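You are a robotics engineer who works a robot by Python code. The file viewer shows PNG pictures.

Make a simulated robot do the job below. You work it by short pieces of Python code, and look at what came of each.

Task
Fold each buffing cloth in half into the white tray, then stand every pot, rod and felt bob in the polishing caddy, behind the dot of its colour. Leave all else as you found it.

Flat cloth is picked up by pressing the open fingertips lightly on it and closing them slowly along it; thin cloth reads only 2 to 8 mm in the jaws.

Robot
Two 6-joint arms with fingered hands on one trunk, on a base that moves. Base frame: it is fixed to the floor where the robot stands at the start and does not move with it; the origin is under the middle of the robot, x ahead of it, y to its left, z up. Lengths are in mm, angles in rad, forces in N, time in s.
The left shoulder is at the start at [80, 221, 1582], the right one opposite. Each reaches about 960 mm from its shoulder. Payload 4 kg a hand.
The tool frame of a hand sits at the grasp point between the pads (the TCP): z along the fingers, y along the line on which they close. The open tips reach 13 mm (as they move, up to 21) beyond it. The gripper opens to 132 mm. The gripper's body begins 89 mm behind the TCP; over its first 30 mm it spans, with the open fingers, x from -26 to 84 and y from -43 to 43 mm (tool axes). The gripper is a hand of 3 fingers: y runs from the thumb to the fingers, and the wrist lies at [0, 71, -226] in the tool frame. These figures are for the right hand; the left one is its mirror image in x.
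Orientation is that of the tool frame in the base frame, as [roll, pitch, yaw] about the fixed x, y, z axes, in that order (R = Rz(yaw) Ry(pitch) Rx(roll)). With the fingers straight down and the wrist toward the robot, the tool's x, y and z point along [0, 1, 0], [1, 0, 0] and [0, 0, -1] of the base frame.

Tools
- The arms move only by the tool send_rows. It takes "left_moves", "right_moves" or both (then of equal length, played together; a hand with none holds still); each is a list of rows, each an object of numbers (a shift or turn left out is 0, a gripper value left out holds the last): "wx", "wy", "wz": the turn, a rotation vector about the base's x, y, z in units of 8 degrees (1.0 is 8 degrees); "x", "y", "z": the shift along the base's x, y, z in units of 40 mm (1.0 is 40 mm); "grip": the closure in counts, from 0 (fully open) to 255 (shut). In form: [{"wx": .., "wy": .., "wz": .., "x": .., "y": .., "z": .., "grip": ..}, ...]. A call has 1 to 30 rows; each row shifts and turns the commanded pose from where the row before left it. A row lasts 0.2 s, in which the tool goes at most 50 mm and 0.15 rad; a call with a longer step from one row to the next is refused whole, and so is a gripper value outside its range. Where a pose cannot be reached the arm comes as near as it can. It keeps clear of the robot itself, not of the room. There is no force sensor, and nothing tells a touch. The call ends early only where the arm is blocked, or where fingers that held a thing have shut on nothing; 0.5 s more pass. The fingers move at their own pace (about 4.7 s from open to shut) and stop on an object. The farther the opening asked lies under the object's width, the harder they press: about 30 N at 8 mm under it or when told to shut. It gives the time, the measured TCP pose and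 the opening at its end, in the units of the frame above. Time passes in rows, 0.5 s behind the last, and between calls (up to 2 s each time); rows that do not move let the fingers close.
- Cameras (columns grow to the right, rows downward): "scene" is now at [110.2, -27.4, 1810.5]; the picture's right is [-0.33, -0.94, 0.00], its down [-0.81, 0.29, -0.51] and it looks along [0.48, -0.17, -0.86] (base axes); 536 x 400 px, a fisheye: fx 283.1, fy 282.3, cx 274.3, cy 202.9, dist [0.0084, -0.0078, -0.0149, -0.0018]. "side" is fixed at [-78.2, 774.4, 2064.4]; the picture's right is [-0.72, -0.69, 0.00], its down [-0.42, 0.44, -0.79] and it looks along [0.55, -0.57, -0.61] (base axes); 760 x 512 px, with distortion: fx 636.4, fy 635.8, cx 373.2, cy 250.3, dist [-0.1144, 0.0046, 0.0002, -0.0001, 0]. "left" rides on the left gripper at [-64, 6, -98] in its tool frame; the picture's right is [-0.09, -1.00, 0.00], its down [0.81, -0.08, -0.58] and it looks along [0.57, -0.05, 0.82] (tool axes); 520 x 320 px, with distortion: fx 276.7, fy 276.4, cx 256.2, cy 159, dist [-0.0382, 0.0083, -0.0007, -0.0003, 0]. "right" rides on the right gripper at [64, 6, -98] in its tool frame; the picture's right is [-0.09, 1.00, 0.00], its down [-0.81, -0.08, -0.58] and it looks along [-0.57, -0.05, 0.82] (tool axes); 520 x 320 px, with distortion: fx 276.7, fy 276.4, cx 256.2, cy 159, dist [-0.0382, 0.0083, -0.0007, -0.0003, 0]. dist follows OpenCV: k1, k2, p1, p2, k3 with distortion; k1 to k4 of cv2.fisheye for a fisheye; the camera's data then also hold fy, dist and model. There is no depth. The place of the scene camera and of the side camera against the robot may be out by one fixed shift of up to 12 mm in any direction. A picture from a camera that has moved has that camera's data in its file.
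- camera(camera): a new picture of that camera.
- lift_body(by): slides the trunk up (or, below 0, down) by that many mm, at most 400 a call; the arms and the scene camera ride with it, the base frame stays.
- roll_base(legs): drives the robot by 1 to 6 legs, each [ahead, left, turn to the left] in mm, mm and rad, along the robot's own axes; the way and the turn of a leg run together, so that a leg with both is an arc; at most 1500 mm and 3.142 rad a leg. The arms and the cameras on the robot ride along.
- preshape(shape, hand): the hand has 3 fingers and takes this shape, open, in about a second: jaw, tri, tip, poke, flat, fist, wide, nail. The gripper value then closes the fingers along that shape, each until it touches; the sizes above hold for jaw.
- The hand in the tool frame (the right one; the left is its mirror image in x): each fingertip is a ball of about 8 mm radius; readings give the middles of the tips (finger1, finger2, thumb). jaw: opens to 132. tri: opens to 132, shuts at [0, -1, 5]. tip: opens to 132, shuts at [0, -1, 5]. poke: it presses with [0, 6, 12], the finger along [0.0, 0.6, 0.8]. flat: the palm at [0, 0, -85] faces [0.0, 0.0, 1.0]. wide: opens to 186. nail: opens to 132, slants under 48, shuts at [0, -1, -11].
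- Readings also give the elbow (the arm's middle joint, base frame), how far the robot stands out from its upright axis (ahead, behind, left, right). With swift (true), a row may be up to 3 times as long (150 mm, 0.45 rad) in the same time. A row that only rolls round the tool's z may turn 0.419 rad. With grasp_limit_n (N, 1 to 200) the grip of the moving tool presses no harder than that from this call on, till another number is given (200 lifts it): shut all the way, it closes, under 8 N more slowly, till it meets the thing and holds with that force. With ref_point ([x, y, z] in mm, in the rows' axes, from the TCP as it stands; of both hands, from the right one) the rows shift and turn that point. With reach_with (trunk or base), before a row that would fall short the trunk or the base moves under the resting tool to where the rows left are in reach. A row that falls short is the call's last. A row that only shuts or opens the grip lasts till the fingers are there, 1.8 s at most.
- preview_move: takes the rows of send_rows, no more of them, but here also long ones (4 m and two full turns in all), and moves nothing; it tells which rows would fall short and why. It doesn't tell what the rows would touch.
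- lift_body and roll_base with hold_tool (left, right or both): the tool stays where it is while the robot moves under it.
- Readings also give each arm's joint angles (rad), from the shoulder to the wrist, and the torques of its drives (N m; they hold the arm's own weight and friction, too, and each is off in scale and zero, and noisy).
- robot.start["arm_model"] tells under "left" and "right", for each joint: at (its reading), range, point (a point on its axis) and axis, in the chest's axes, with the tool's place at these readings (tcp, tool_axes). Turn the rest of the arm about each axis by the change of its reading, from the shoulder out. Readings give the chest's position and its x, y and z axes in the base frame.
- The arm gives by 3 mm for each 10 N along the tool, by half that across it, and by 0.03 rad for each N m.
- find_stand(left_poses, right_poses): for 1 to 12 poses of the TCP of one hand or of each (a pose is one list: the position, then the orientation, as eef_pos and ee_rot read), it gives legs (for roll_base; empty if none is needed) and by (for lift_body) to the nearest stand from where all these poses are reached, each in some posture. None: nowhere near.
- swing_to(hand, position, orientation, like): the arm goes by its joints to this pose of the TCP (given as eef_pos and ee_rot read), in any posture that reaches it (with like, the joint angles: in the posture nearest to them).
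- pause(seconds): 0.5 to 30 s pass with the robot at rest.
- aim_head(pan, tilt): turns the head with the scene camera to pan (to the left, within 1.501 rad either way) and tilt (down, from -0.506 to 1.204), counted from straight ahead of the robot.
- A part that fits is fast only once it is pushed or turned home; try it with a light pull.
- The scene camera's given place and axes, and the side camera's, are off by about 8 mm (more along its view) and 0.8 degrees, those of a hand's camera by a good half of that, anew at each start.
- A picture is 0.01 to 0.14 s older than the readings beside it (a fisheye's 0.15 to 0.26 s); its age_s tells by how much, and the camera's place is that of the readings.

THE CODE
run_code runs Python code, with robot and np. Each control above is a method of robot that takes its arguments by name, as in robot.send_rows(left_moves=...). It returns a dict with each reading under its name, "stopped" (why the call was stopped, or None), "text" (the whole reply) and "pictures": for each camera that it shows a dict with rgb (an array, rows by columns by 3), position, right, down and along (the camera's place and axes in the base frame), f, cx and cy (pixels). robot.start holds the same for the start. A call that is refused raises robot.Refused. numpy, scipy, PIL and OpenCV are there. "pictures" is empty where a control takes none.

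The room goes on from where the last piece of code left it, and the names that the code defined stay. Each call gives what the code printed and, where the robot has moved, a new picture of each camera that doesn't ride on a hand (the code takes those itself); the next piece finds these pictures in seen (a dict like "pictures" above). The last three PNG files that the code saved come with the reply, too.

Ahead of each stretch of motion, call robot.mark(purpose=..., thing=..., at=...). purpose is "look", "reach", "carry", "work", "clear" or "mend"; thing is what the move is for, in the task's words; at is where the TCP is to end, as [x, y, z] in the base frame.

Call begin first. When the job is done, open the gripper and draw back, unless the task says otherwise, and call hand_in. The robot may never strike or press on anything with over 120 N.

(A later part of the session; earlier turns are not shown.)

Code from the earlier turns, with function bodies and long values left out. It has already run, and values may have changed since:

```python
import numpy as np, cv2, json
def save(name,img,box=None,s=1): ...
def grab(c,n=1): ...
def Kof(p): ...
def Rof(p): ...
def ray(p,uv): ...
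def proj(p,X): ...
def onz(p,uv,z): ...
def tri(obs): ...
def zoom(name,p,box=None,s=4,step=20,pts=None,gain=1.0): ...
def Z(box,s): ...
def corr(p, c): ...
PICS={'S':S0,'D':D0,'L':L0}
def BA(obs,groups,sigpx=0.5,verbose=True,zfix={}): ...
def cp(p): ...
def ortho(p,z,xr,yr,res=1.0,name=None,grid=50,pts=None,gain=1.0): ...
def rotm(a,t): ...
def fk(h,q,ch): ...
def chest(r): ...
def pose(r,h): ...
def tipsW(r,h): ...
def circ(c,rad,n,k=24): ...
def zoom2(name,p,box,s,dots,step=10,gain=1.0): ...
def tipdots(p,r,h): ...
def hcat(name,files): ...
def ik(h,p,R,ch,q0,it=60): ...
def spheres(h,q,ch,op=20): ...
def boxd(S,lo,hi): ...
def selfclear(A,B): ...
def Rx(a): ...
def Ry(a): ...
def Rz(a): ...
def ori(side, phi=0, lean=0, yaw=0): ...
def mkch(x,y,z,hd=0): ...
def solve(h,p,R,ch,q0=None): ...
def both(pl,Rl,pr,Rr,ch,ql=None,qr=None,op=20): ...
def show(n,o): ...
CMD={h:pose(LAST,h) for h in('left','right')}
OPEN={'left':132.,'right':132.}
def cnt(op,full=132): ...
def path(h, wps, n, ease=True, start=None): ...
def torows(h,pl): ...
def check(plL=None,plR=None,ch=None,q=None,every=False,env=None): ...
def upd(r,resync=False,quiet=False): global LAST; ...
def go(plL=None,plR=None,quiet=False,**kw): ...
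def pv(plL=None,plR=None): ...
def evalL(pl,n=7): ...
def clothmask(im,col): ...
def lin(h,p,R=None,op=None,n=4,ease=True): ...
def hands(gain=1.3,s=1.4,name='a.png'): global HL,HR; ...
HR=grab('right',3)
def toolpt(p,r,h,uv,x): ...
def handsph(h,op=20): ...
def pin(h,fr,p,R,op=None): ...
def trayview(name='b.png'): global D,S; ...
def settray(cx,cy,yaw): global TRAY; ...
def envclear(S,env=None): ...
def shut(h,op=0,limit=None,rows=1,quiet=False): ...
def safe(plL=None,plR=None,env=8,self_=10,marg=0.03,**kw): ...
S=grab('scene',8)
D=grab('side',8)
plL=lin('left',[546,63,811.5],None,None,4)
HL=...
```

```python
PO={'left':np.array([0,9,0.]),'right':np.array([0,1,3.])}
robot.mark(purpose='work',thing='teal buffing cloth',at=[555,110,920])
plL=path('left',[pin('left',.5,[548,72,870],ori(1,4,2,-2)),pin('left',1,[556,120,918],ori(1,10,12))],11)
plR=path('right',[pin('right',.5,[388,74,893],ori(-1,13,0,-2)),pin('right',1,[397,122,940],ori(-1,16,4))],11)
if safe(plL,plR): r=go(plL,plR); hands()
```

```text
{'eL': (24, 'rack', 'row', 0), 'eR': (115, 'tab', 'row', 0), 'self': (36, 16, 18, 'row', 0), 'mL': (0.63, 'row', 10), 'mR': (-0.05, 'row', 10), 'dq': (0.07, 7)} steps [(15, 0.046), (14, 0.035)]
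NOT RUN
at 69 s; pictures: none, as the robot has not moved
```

```python
plL=path('left',[pin('left',.5,[550,88,870],ori(1,6,3,-2)),pin('left',1,[566,190,918],ori(1,12,14))],12)
plR=path('right',[pin('right',.5,[390,90,890],ori(-1,15,0,-2)),pin('right',1,[407,192,940],ori(-1,18,2))],12)
if safe(plL,plR,marg=0.02): r=go(plL,plR); hands()
```

```text
{'eL': (24, 'rack', 'row', 0), 'eR': (114, 'tab', 'row', 0), 'self': (36, 16, 18, 'row', 0), 'mL': (0.58, 'row', 11), 'mR': (-0.01, 'row', 8), 'dq': (0.11, 8)} steps [(23, 0.046), (23, 0.04)]
NOT RUN
at 69 s; pictures: none, as the robot has not moved
```

```python
plL=path('left',[pin('left',.5,[550,100,868],ori(1,6,3,-2)),pin('left',1,[566,230,918],ori(1,12,16))],12)
plR=path('right',[pin('right',.5,[390,102,885],ori(-1,16,-5,-2)),pin('right',1,[407,232,940],ori(-1,18,0))],12)
if safe(plL,plR,marg=0.02): r=go(plL,plR); hands(); trayview()
```

```text
{'eL': (23, 'rack', 'row', 0), 'eR': (113, 'tab', 'row', 0), 'self': (36, 16, 18, 'row', 0), 'mL': (0.54, 'row', 11), 'mR': (0.01, 'row', 8), 'dq': (0.14, 8)} steps [(28, 0.053), (28, 0.047)]
NOT RUN
at 69 s; pictures: none, as the robot has not moved
```

```python
plL=path('left',[pin('left',.5,[552,105,866],ori(1,6,3,-2)),pin('left',1,[570,240,916],ori(1,12,16))],12)
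plR=path('right',[pin('right',.5,[392,107,882],ori(-1,17,-6,-2)),pin('right',1,[411,242,938],ori(-1,19,-1))],12)
if safe(plL,plR,marg=0.02): r=go(plL,plR); hands(); trayview()
```

```text
{'eL': (23, 'rack', 'row', 0), 'eR': (112, 'tab', 'row', 0), 'self': (37, 16, 18, 'row', 0), 'mL': (0.53, 'row', 11), 'mR': (0.02, 'row', 8), 'dq': (0.15, 8)} steps [(29, 0.053), (29, 0.052)]
left [570.  231.9 918.7] err [0.  0.6 0.2] [-0.1  0.2 -0.1] open 5.5 [[-11.5, 17.1, 4.6], [12.3, 15.5, 3.0], [-0.6, 1.2, 0.5]]
right [410.  243.4 941.7] err [-0.   0.4  0.8] [-0.1 -0.1 -0.1] open 4.5 [[12.1, 5.9, 4.3], [-12.5, 8.5, 4.7], [-0.5, -5.0, 2.6]]
t 72.5 stopped None chest [55.0, 283.6, 1328.7] base [51.6, 286.4, -0.002]
scene noise 1.6617329930043319
side noise 2.3407279417455014
at 73 s; pictures: scene, side, a.png, b.png
```

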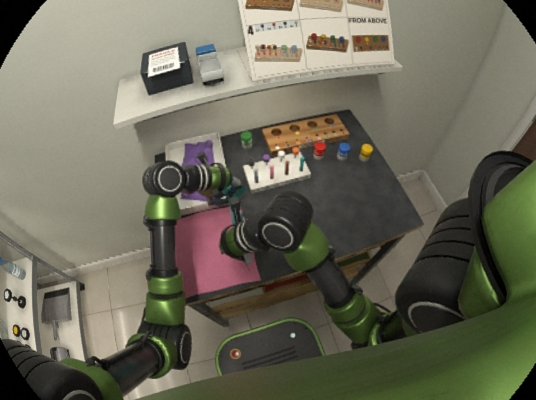

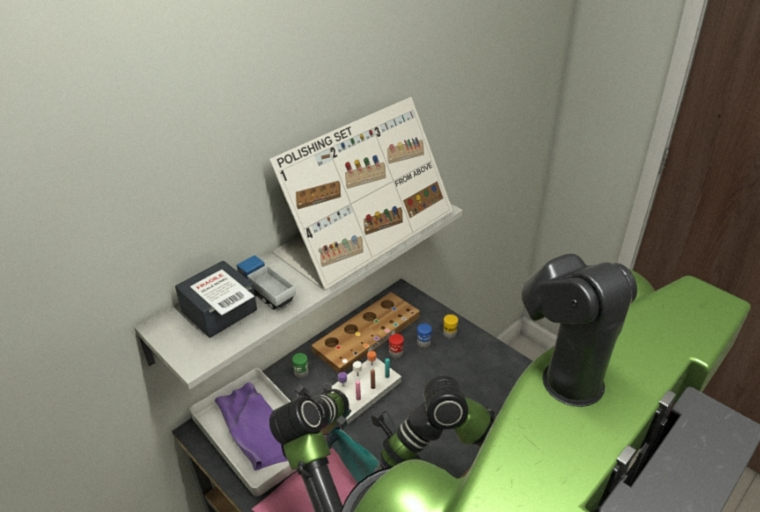

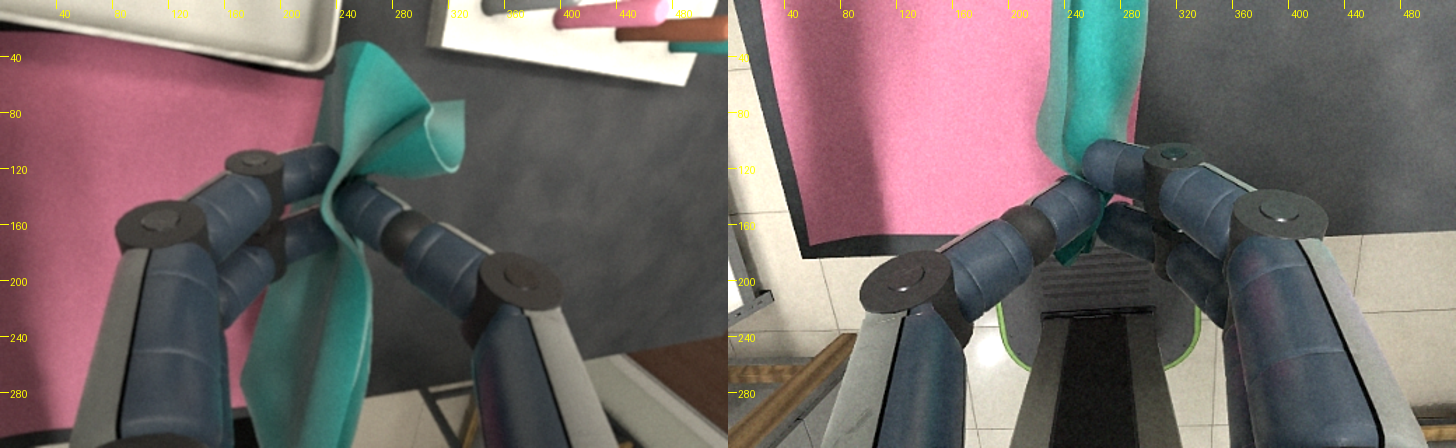

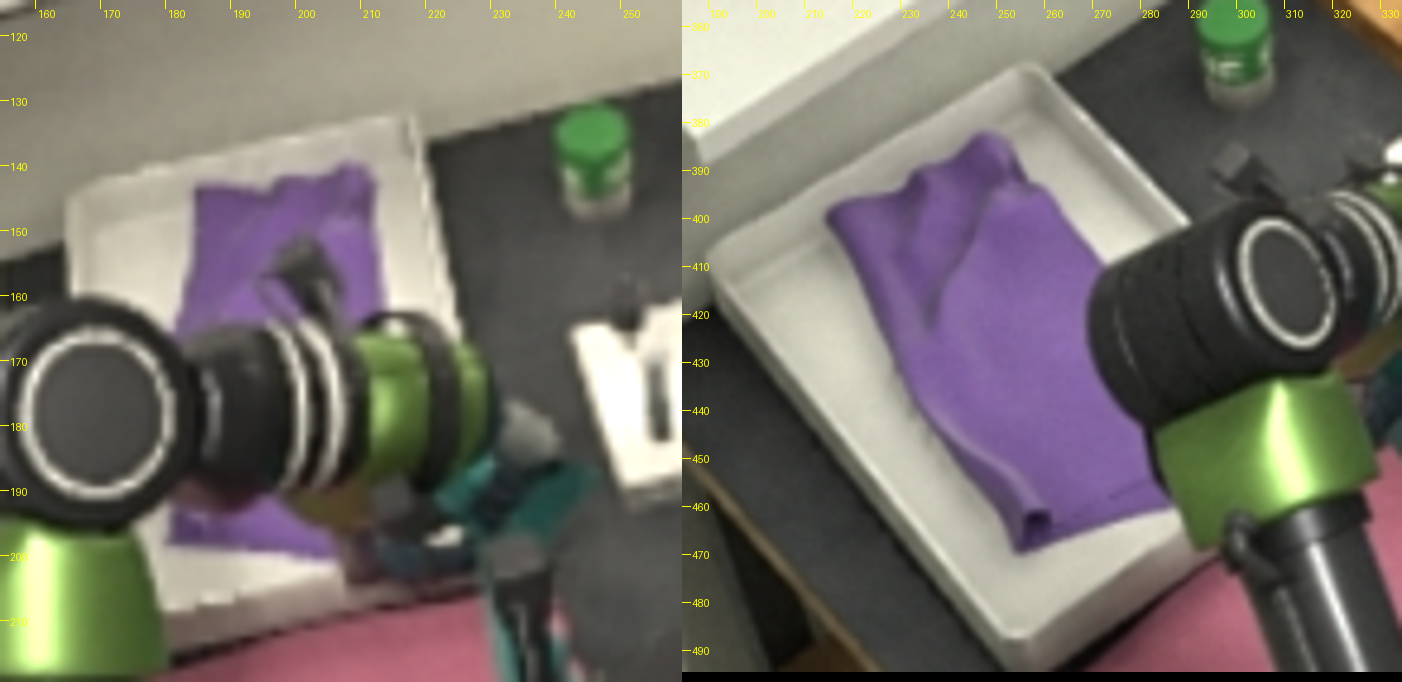

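```python
robot.mark(purpose='carry',thing='teal buffing cloth',at=[828,200,900])
plL=path('left',[pin('left',.42,[672,243,916],ori(1,19,43)),pin('left',.75,[772,226,910],ori(1,20,46)),pin('left',1,[828,207,896],ori(1,20,46))],13)
plR=path('right',[pin('right',.42,[513,240,942],ori(-1,18,10)),pin('right',.75,[613,224,938],ori(-1,18,18)),pin('right',1,[669,207,922],ori(-1,16,22))],13)
if safe(plL,plR,env=12): r=go(plL,plR); hands(); trayview()
```

```text
{'eL': (31, 'wall', 'row', 12), 'eR': (39, 'shelfL', 'row', 12), 'self': (39, 16, 18, 'row', 12), 'mL': (0.53, 'row', 12), 'mR': (0.06, 'row', 0), 'dq': (0.15, 7)} steps [(31, 0.105), (31, 0.042)]
left [828.6 201.1 901.9] err [ 0.6  0.4 -0.6] [ 0.1  0.  -0.2] open 5.5 [[-12.6, 16.1, 4.6], [12.3, 15.5, 3.0], [-0.6, 1.2, 0.5]]
right [668.  209.2 924.2] err [-0.2  0.2 -0.1] [-0.3  0.1 -0. ] open 4.5 [[12.1, 5.9, 4.3], [-12.5, 8.5, 4.7], [-0.5, -5.0, 2.6]]
t 77.3 stopped None chest [57.5, 283.9, 1328.6] base [51.6, 286.4, -0.002]
scene noise 1.6621827113275784
side noise 2.3372029819928675
at 78 s; pictures: scene, side, a.png, b.png
```

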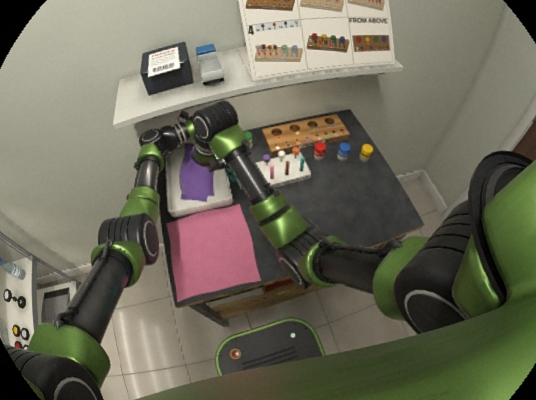

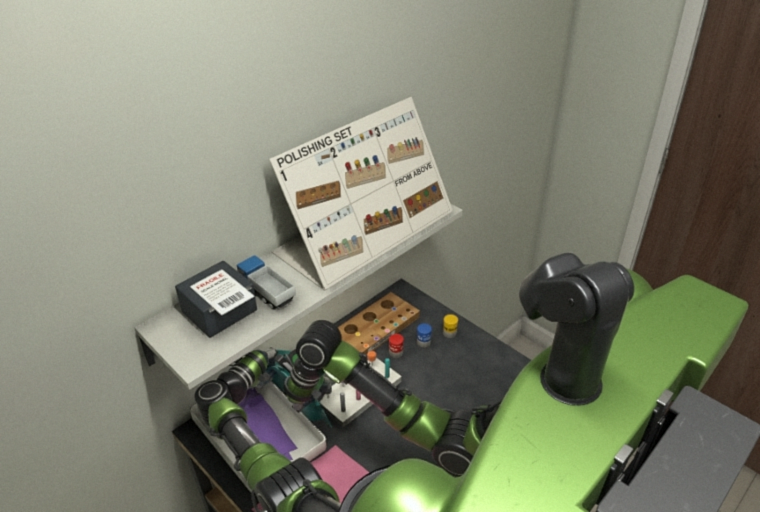

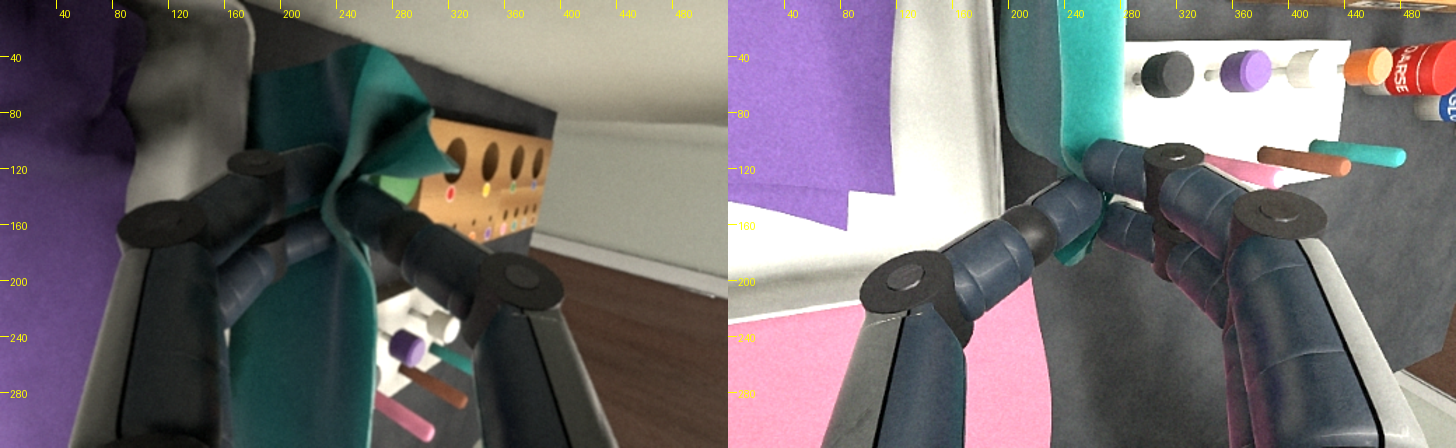

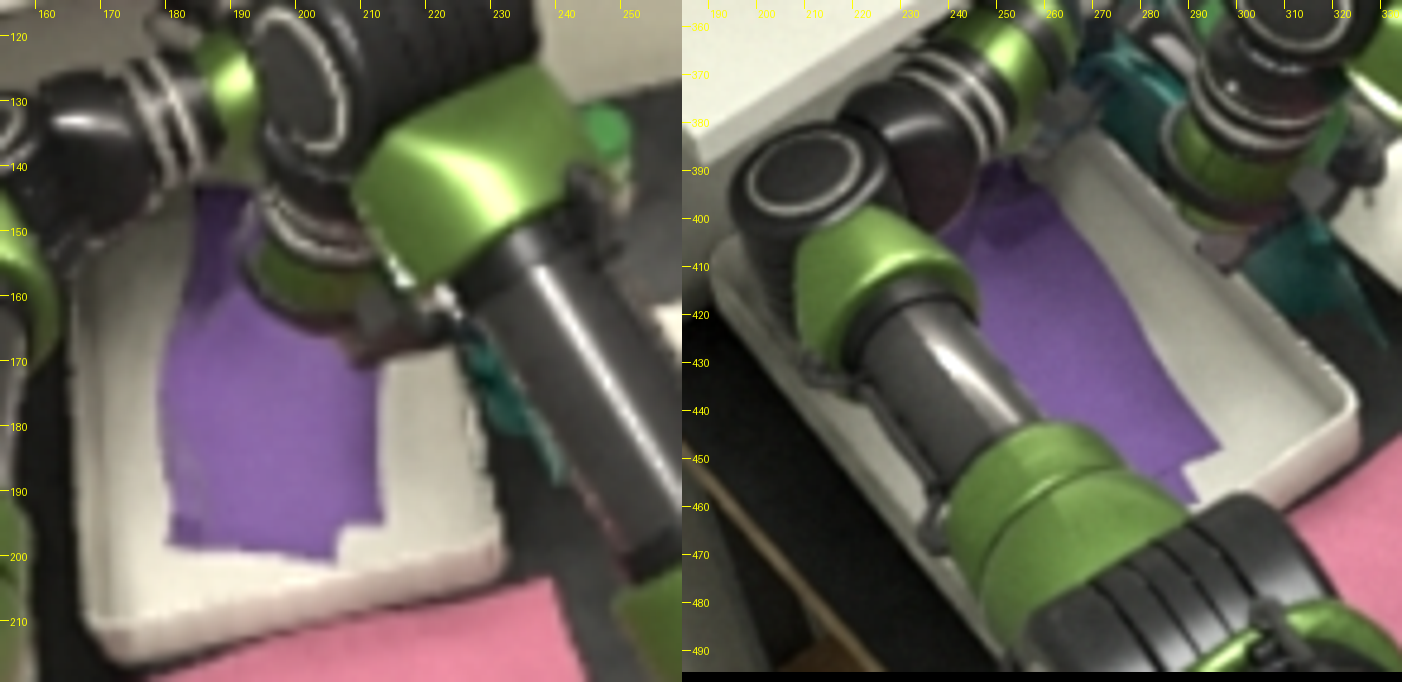

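```python
robot.mark(purpose='work',thing='teal buffing cloth',at=[828,325,848])
plL=path('left',[pin('left',.5,[829,270,876],ori(1,20,41)),pin('left',1,[830,334,842],ori(1,19,33))],16)
plR=path('right',[pin('right',.5,[670,288,892],ori(-1,15,19)),pin('right',1,[673,366,846],ori(-1,13,12))],16)
if safe(plL,plR,env=6): r=go(plL,plR); hands(1.5); trayview()
```

```text
{'eL': (15, 'trayL', 'row', 15), 'eR': (22, 'trayL', 'row', 15), 'self': (7, 16, 18, 'row', 15), 'mL': (0.52, 'row', 15), 'mR': (0.21, 'row', 0), 'dq': (0.04, 0)} steps [(11, 0.022), (14, 0.02)]
NOT RUN
at 78 s; pictures: none, as the robot has not moved
```

```python
plL=path('left',[pin('left',.5,[829,270,876],ori(1,19,42)),pin('left',1,[831,334,843],ori(1,18,35))],16)
plR=path('right',[pin('right',.5,[670,288,892],ori(-1,17,18)),pin('right',1,[673,366,846],ori(-1,17,11))],16)
if safe(plL,plR,env=6): r=go(plL,plR); hands(1.5); trayview()
```

```text
{'eL': (14, 'trayL', 'row', 15), 'eR': (22, 'trayL', 'row', 15), 'self': (21, 16, 18, 'row', 14), 'mL': (0.39, 'row', 15), 'mR': (0.21, 'row', 0), 'dq': (0.04, 0)} steps [(11, 0.019), (14, 0.019)]
left [831.5 326.7 848. ] err [ 0.5  0.1 -0.2] [-0.1 -0.1 -0.1] open 5.5 [[-12.6, 16.1, 4.6], [12.3, 15.5, 3.0], [-0.6, 1.2, 0.5]]
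right [671.9 367.4 848.5] err [-0.2 -0.1 -0.1] [-0.4 -0.3  0.1] open 3.5 [[12.1, 5.9, 4.3], [-12.5, 8.5, 4.7], [-0.5, -5.0, 2.6]]
t 82.4 stopped None chest [57.5, 284.7, 1328.6] base [51.6, 286.4, -0.002]
scene noise 1.6592316331941899
side noise 2.3412542630922695
at 82 s; pictures: scene, side, a.png, b.png
```

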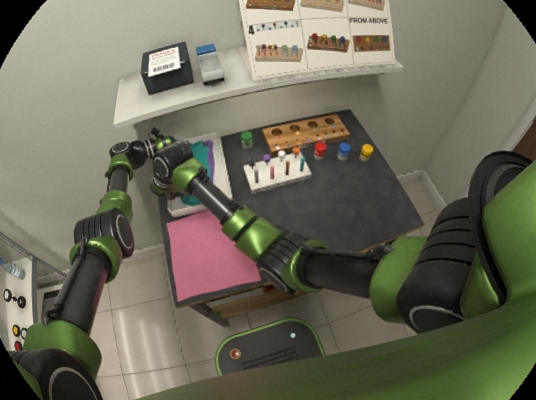

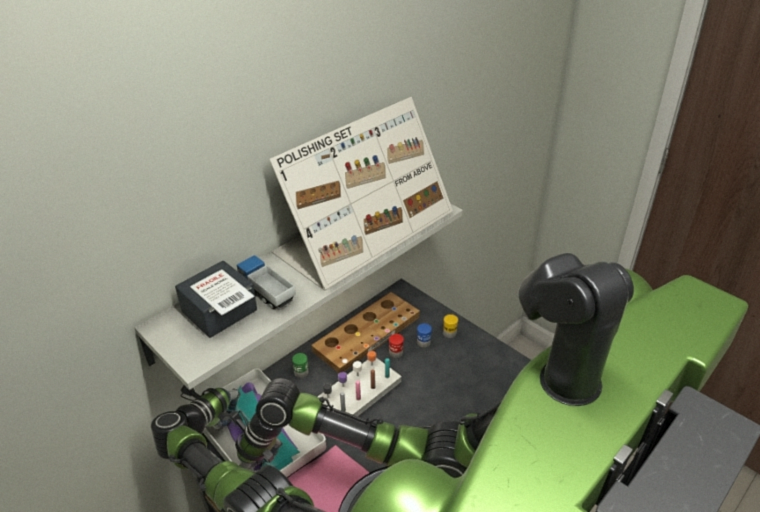

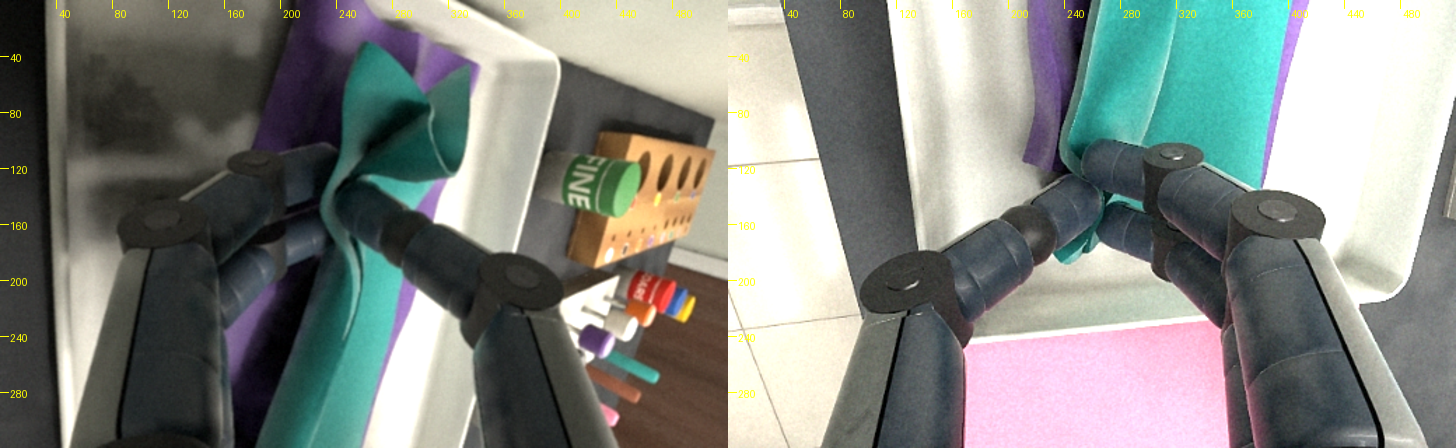

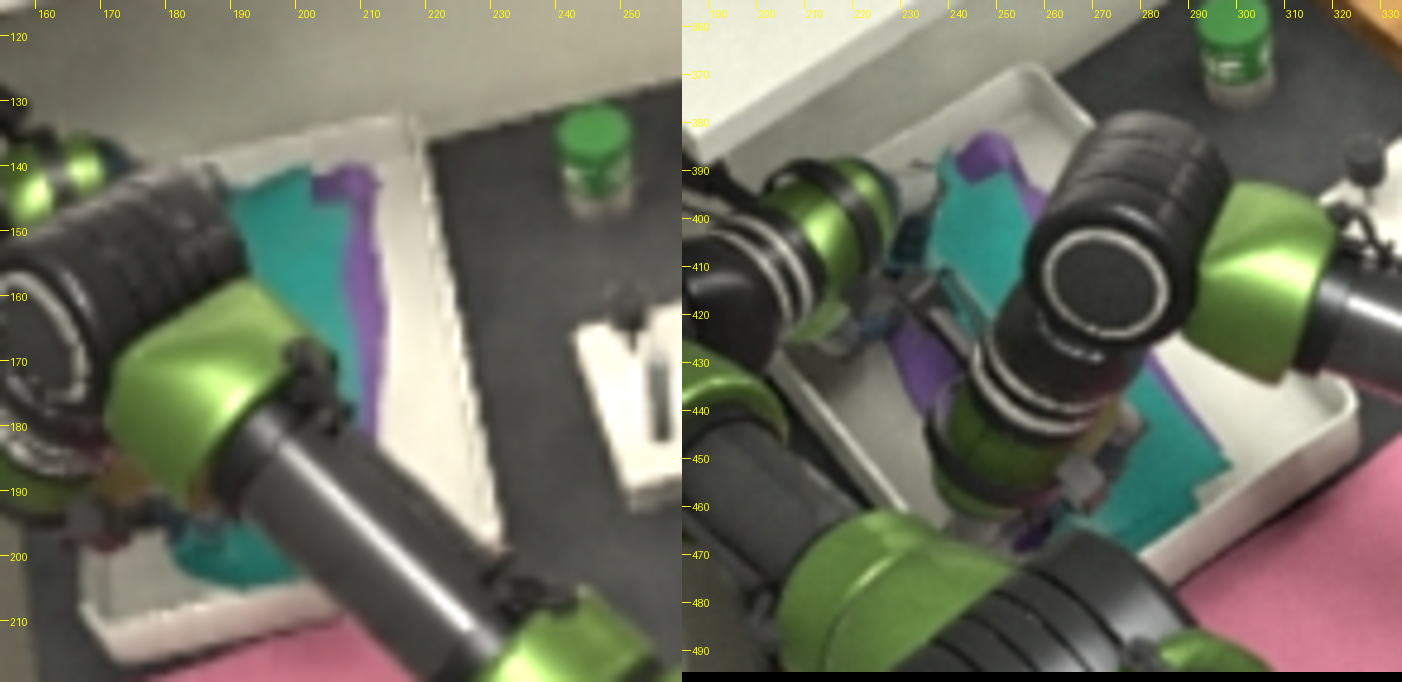

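```python
robot.mark(purpose='clear',thing='teal buffing cloth',at=[815,385,885])
pl0,pr0=CMD['left'][0].copy(),CMD['right'][0].copy()
OPEN['left']=6.;OPEN['right']=4.
plL=path('left',[(.3,pl0+[0,2,0],ori(1,18,33),34),(.7,pl0+[-2,40,8],ori(1,19,26),34),(1,pl0+[-14,62,38],ori(1,21,30),34)],15,ease=False)
plR=path('right',[(.3,pr0+[-2,2,1],None,30),(.7,pr0+[-10,20,14],ori(-1,19,6),30),(1,pr0+[-25,30,50],ori(-1,19,6),34)],15,ease=False)
if safe(plL,plR,env=6): r=go(plL,plR); hands(1.5); trayview()
```

```text
{'eL': (-1, 'trayL', 'row', 9), 'eR': (10, 'trayL', 'row', 8), 'self': (20, 16, 18, 'row', 0), 'mL': (0.41, 'row', 0), 'mR': (0.57, 'row', 14), 'dq': (0.06, 0)} steps [(10, 0.021), (11, 0.016)]
NOT RUN
at 82 s; pictures: none, as the robot has not moved
```

```python
plL=path('left',[(.3,pl0+[0,2,1],ori(1,18,32),32),(.7,pl0+[-2,40,16],ori(1,19,24),32),(1,pl0+[-14,62,40],ori(1,22,30),34)],15,ease=False)
if safe(plL,plR,env=6): r=go(plL,plR); hands(1.5); trayview()
```

```text
{'eL': (7, 'trayL', 'row', 8), 'eR': (10, 'trayL', 'row', 8), 'self': (20, 16, 18, 'row', 0), 'mL': (0.42, 'row', 0), 'mR': (0.57, 'row', 14), 'dq': (0.05, 0)} steps [(9, 0.026), (11, 0.016)]
left [817.8 388.8 888.2] err [0.8 0.2 0. ] [-0.  -0.1 -0.1] open 33.2 [[-12.2, 23.8, 4.9], [11.9, 24.9, 5.1], [0.1, -25.8, 5.0]]
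right [646.6 397.6 899.2] err [-0.5  0.1  0.6] [-0.5  0.1  0.1] open 33.5 [[12.0, 24.7, 5.1], [-12.0, 25.8, 4.9], [0.4, -26.5, 4.5]]
t 86.8 stopped None chest [57.2, 284.9, 1328.6] base [51.6, 286.4, -0.002]
scene noise 1.6581738460212352
side noise 2.338740815220776
at 87 s; pictures: scene, side, a.png, b.png
```

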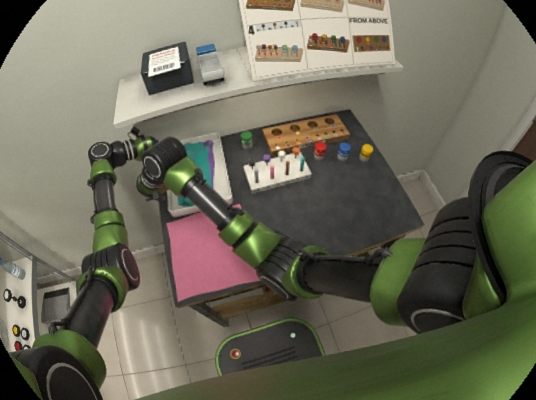

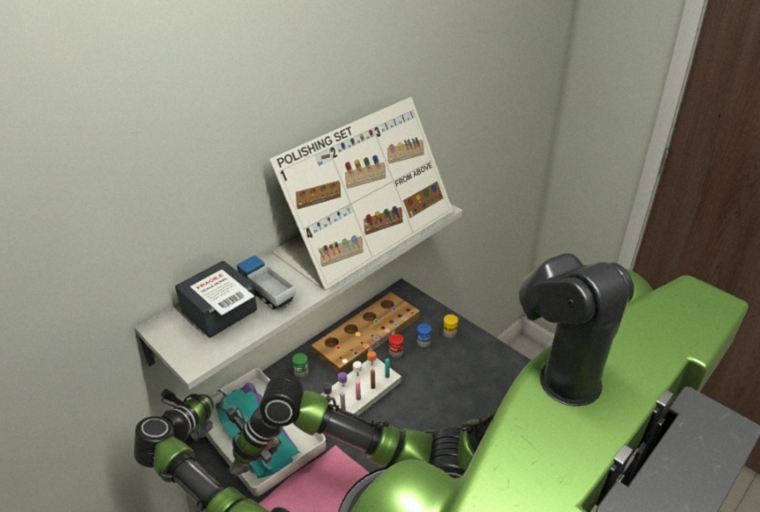

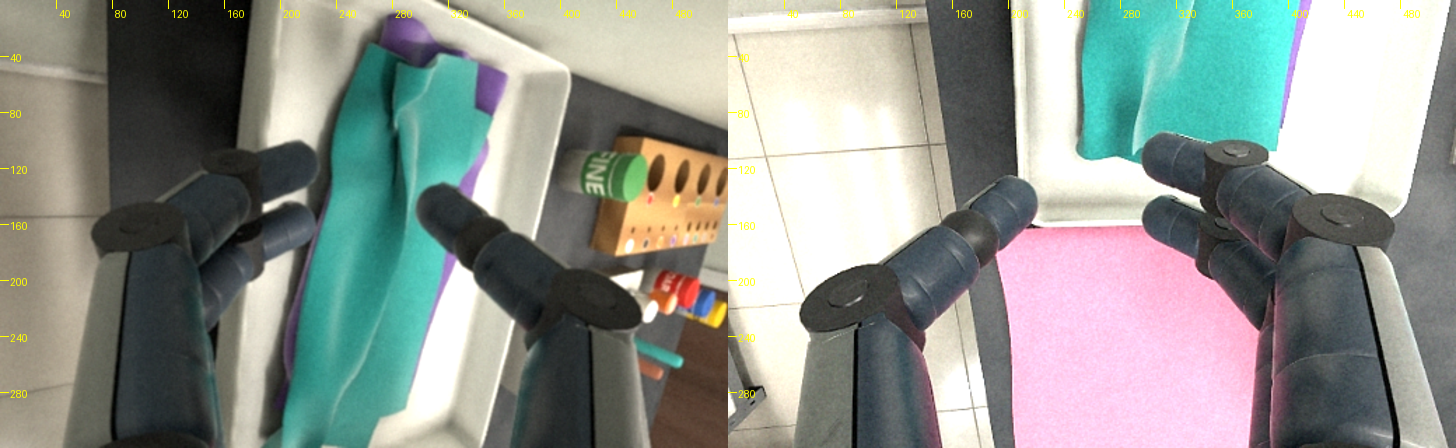

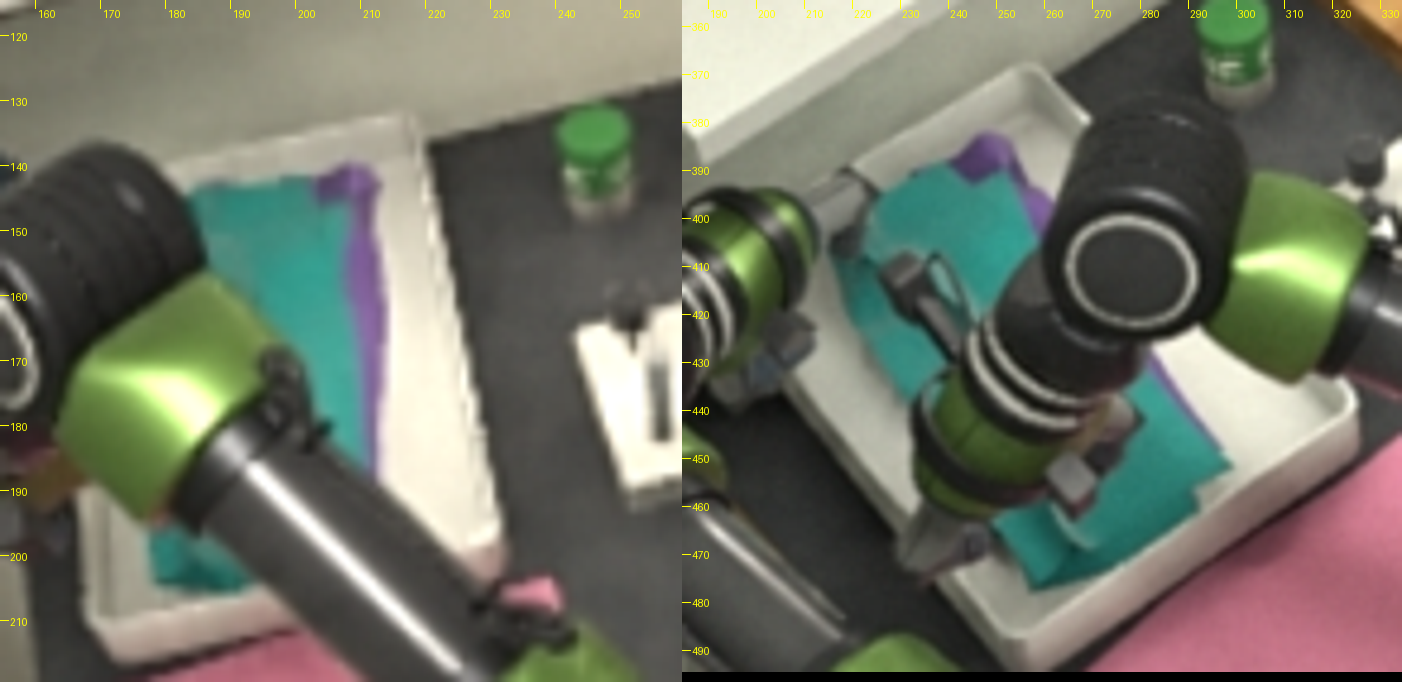

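```python
robot.mark(purpose='reach',thing='pink buffing cloth',at=[552,328,813])
plL=path('left',[(.45,[690,385,890],ori(1,20,24),50),(1,[552,329,862],ori(1,0,1,-3),64)],13)
plR=path('right',[(.45,[515,375,897],ori(-1,14,2),50),(1,[386,341,862],ori(-1,2,0,-3),64)],13)
if safe(plL,plR,env=8): 
    r=go(plL,plR)
    L9=grab('left',3);R9=grab('right',3);PICS['L9']=L9;PICS['R9']=R9
    ortho(L9,797,(320,640),(170,500),0.55,'h1.png',gain=1.3);ortho(R9,797,(320,640),(170,500),0.55,'h2.png');hcat('a.png',['h1.png','h2.png'])
    S=grab('scene',6);D=grab('side',6)
    ortho(D,818,(590,940),(170,480),0.5,'h1.png',gain=1.3);ortho(S,818,(590,940),(170,480),0.5,'h2.png');hcat('c.png',['h1.png','h2.png'])
```

```text
{'eL': (22, 'trayL', 'row', 0), 'eR': (45, 'trayL', 'row', 0), 'self': (6, 25, 15, 'row', 12), 'mL': (0.21, 'row', 12), 'mR': (0.38, 'row', 12), 'dq': (0.11, 3)} steps [(26, 0.094), (26, 0.038)]
NOT RUN
at 87 s; pictures: none, as the robot has not moved
```

```python
plL=path('left',[(.45,[690,385,890],ori(1,20,24),50),(1,[552,331,858],ori(1,0,7,-3),64)],13)
plR=path('right',[(.45,[515,372,897],ori(-1,14,2),50),(1,[386,339,858],ori(-1,0,-2,-3),64)],13)
if safe(plL,plR,env=8): 
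    r=go(plL,plR)
    L9=grab('left',3);R9=grab('right',3);PICS['L9']=L9;PICS['R9']=R9
    ortho(L9,797,(320,640),(170,500),0.55,'h1.png',gain=1.3);ortho(R9,797,(320,640),(170,500),0.55,'h2.png');hcat('a.png',['h1.png','h2.png'])
    S=grab('scene',6);D=grab('side',6)
    ortho(D,818,(590,940),(170,480),0.5,'h1.png',gain=1.3);ortho(S,818,(590,940),(170,480),0.5,'h2.png');hcat('c.png',['h1.png','h2.png'])
```

```text
{'eL': (20, 'trayN', 'row', 9), 'eR': (45, 'trayL', 'row', 0), 'self': (26, 25, 15, 'row', 12), 'mL': (0.24, 'row', 12), 'mR': (0.39, 'row', 12), 'dq': (0.11, 3)} steps [(26, 0.082), (26, 0.045)]
left [552.6 330.8 858.2] err [ 0.6 -0.2  0.2] [-0.2  0.1 -0.1] open 63.5 [[-11.8, 39.8, 4.8], [12.0, 39.7, 4.5], [-0.3, -41.0, 3.4]]
right [385.9 338.4 858.8] err [-0.1 -0.6  0.8] [-0.1 -0.1  0.3] open 63.5 [[11.9, 40.0, 4.8], [-12.1, 40.0, 5.6], [-0.4, -41.3, 4.0]]
t 90.0 stopped None chest [55.2, 283.9, 1328.7] base [51.6, 286.4, -0.002]
left noise 3.347193318611121
right noise 4.2510207534862445
scene noise 1.6628656341034898
side noise 2.335030895941451
at 90 s; pictures: scene, side, a.png, c.png
```

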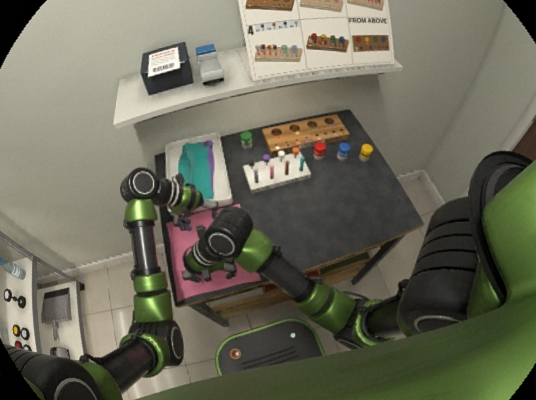

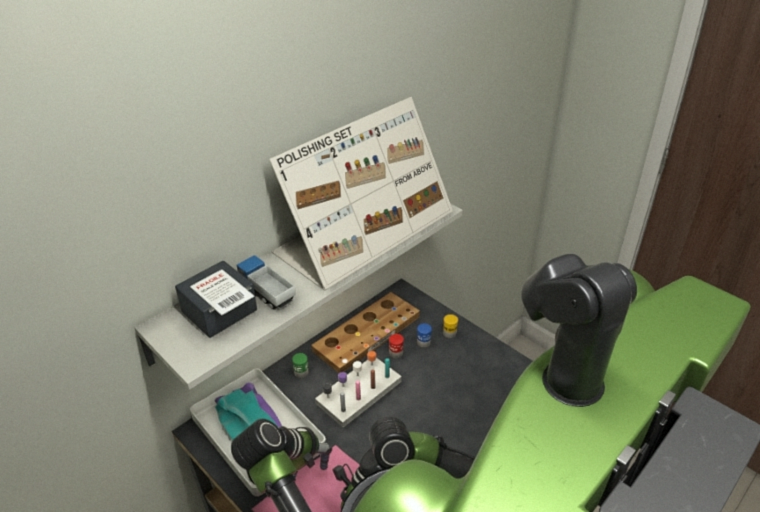

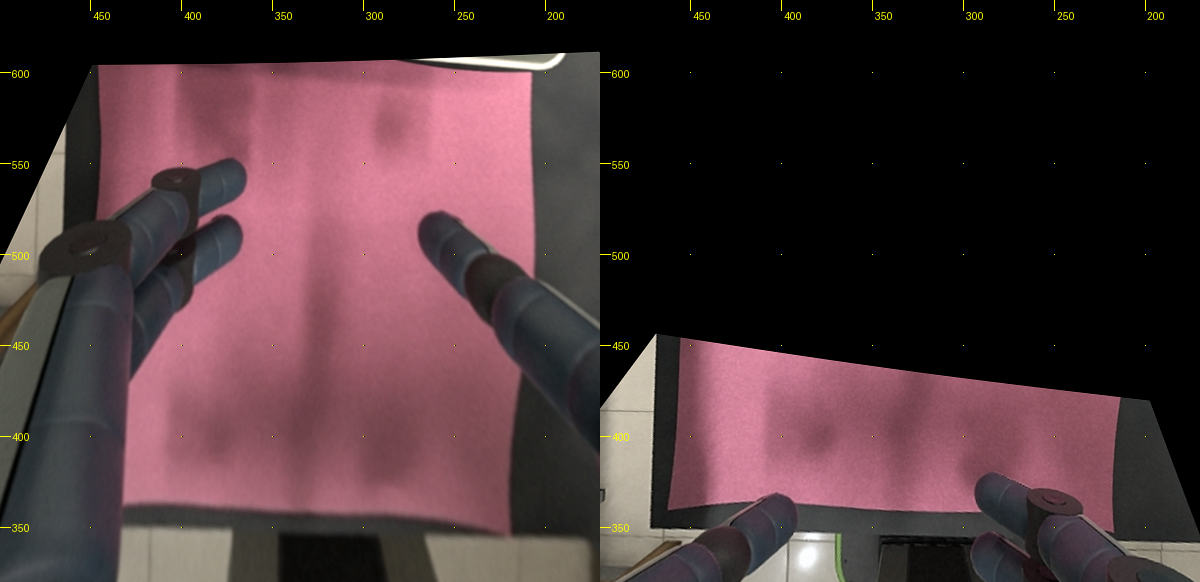

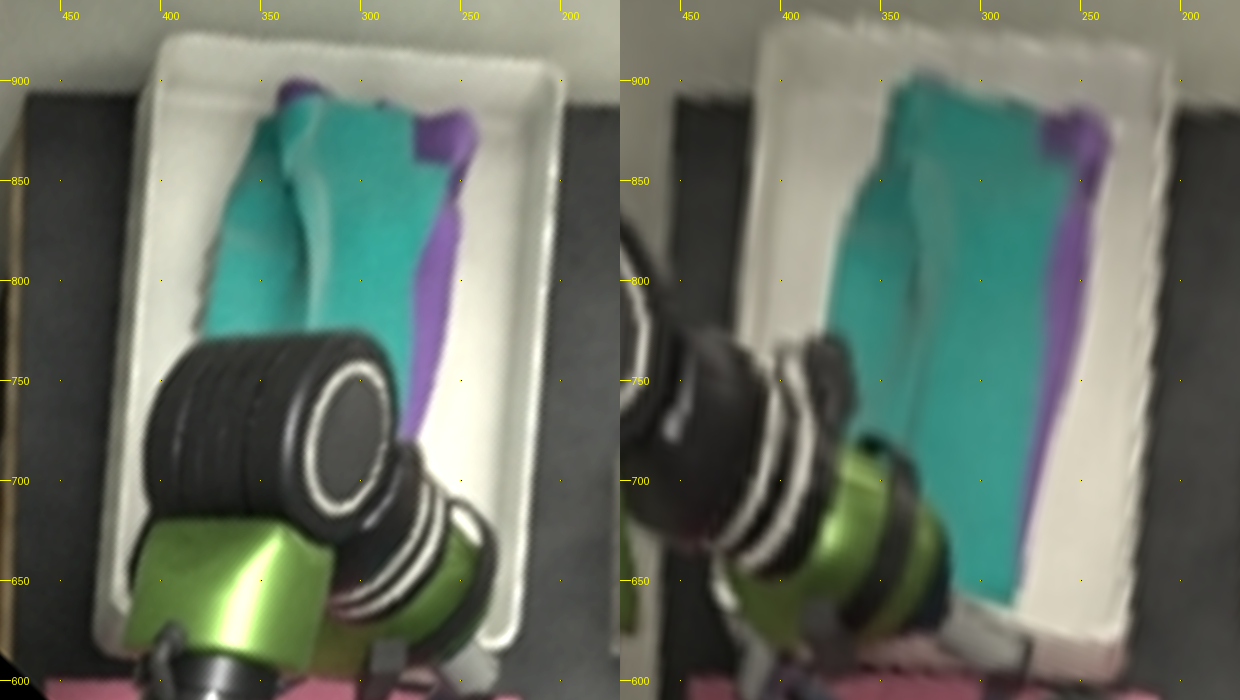

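```python
ortho(HL,815,(600,930),(200,440),0.4,'h1.png',gain=1.5);ortho(HR,815,(600,930),(200,440),0.4,'h2.png',gain=1.0);hcat('b.png',['h1.png','h2.png'])
zoom('a.png',HL,(180,0,400,320),4,20,gain=1.6)
zoom('c.png',D,(200,370,300,450),11,10,gain=1.5)
```

```text
at 90 s; pictures: b.png, a.png, c.png
```

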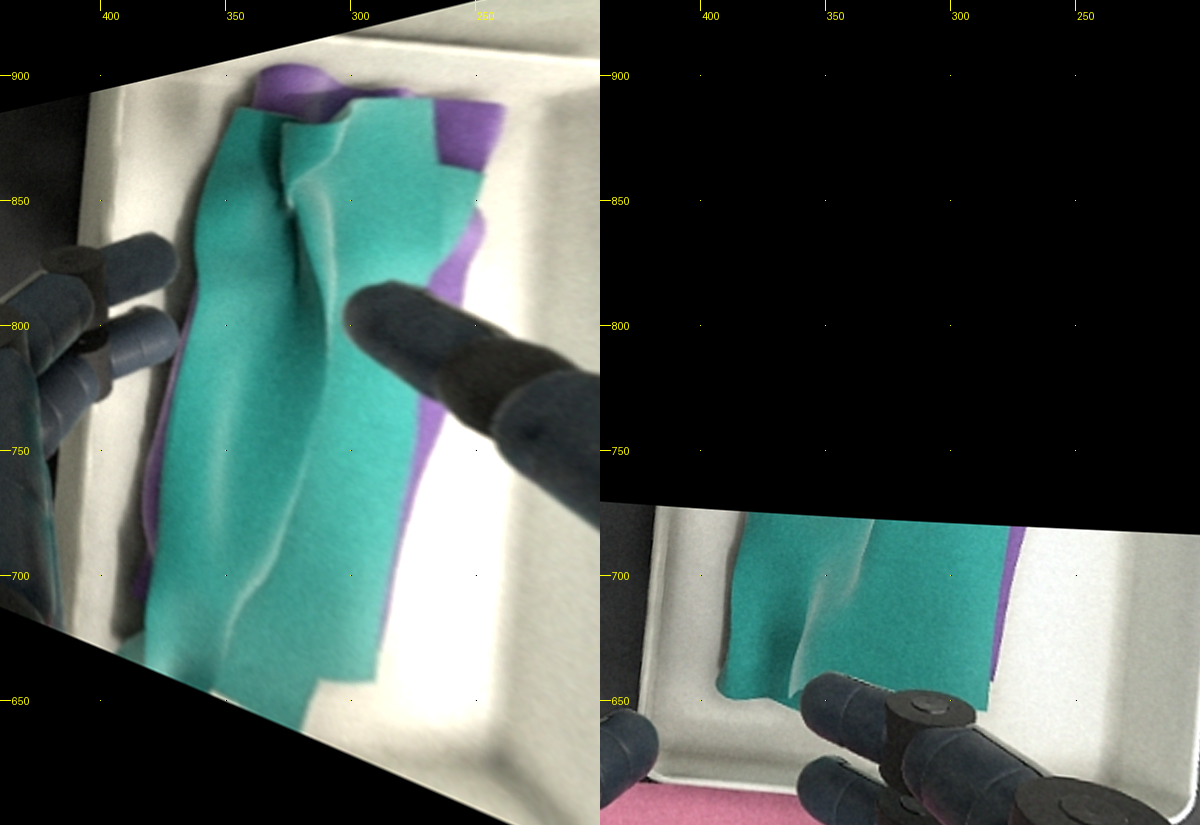

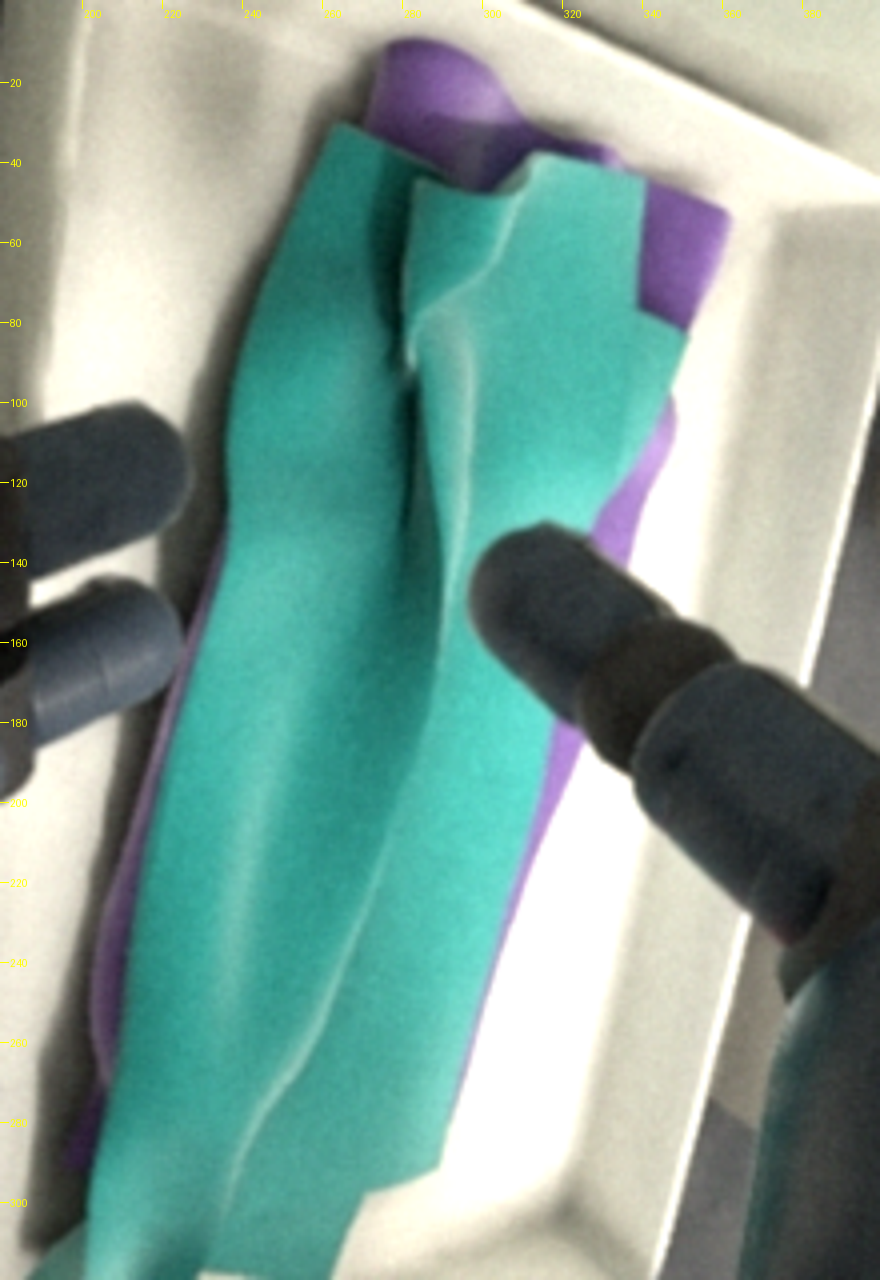

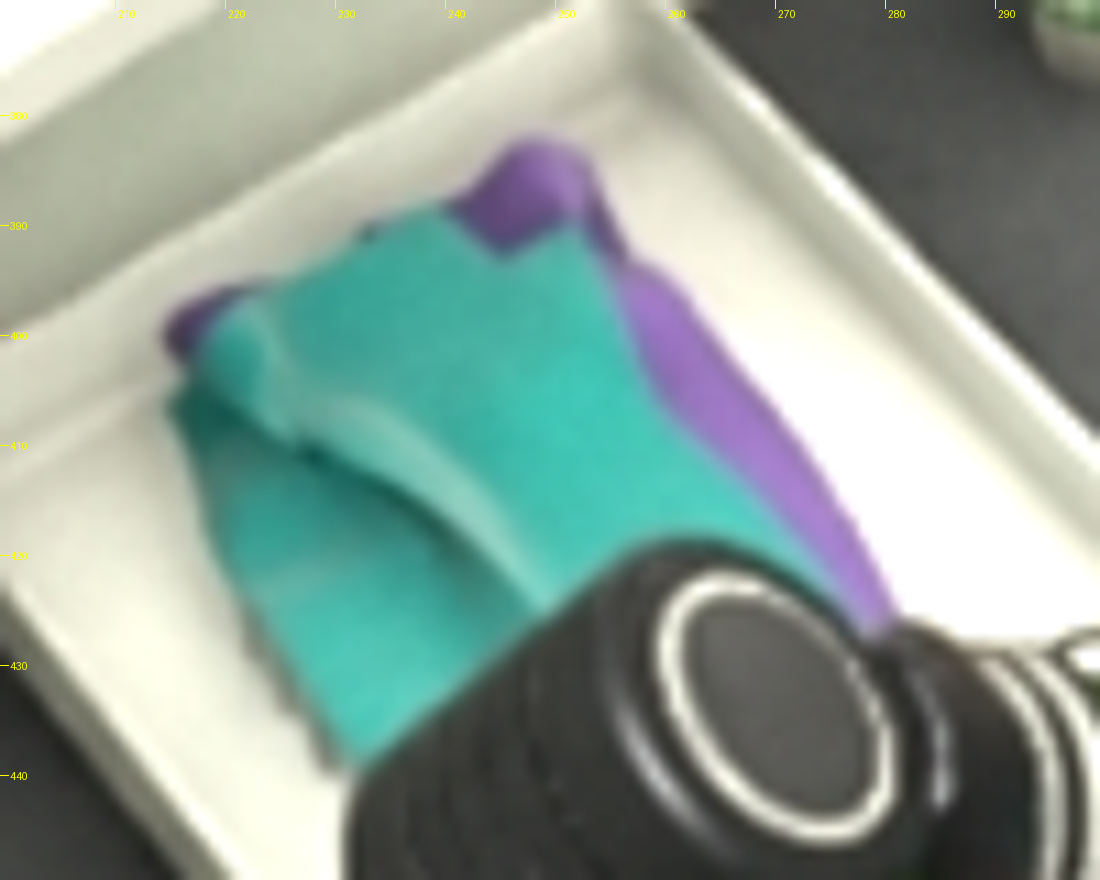

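```python
RL=ori(1,yaw=-2);RR=ori(-1,yaw=-2)
plL=path('left',[(.65,[555,334,822],ori(1,0,1,-2),None),(1,[555,334,811.5],RL,None)],6)
plR=path('right',[(.65,[393,330,822],RR,None),(1,[393,330,811.5],RR,None)],6)
if safe(plL,plR):
    r=go(plL,plR)
    robot.mark(purpose='work',thing='pink buffing cloth',at=[555,334,813])
    r=shut(['left','right'],30,14,quiet=True)
    rows=[{'z':-1.5/40,'grip':255},{'grip':255}]
    r=robot.send_rows(left_moves=rows,right_moves=rows)
    for h in CMD: CMD[h]=(CMD[h][0]+[0,0,-1.5],CMD[h][1]); OPEN[h]=0.
    upd(r); hands()
```

```text
{'eL': (42, 'trayN', 'row', 3), 'eR': (83, 'tab', 'row', 5), 'self': (26, 25, 15, 'row', 3), 'mL': (0.25, 'row', 0), 'mR': (0.42, 'row', 0), 'dq': (0.04, 2)} steps [(11, 0.033), (12, 0.012)]
left [555.5 333.6 814.7] err [ 0.5 -0.4  3.2] [ 0.1 -0.2 -0.1] open 63.5 [[-11.8, 39.8, 4.8], [12.0, 39.7, 4.5], [-0.3, -41.0, 3.4]]
right [392.9 329.4 815. ] err [-0.1 -0.6  3.5] [-0.2 -0.2  0.2] open 63.8 [[11.9, 40.0, 4.8], [-12.1, 40.0, 5.6], [-0.4, -41.3, 4.0]]
t 91.6 stopped None chest [54.2, 283.7, 1328.9] base [51.6, 286.4, -0.002]
left [555.1 334.4 812.8] err [0.1 0.4 2.8] [-0.  -0.1  0. ] open 12.2 [[-12.0, 13.1, 3.0], [12.3, 10.1, 3.2], [1.0, -6.0, -0.3]]
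right [392.5 329.1 813. ] err [-0.5 -0.9  3. ] [-0.4 -0.1  0.3] open 10.5 [[11.8, 8.1, 3.3], [-13.2, 11.0, 2.8], [0.1, -5.3, 0.3]]
t 94.2 stopped None chest [54.3, 283.9, 1328.8] base [51.6, 286.5, -0.002]
at 94 s; pictures: scene, side, a.png
```

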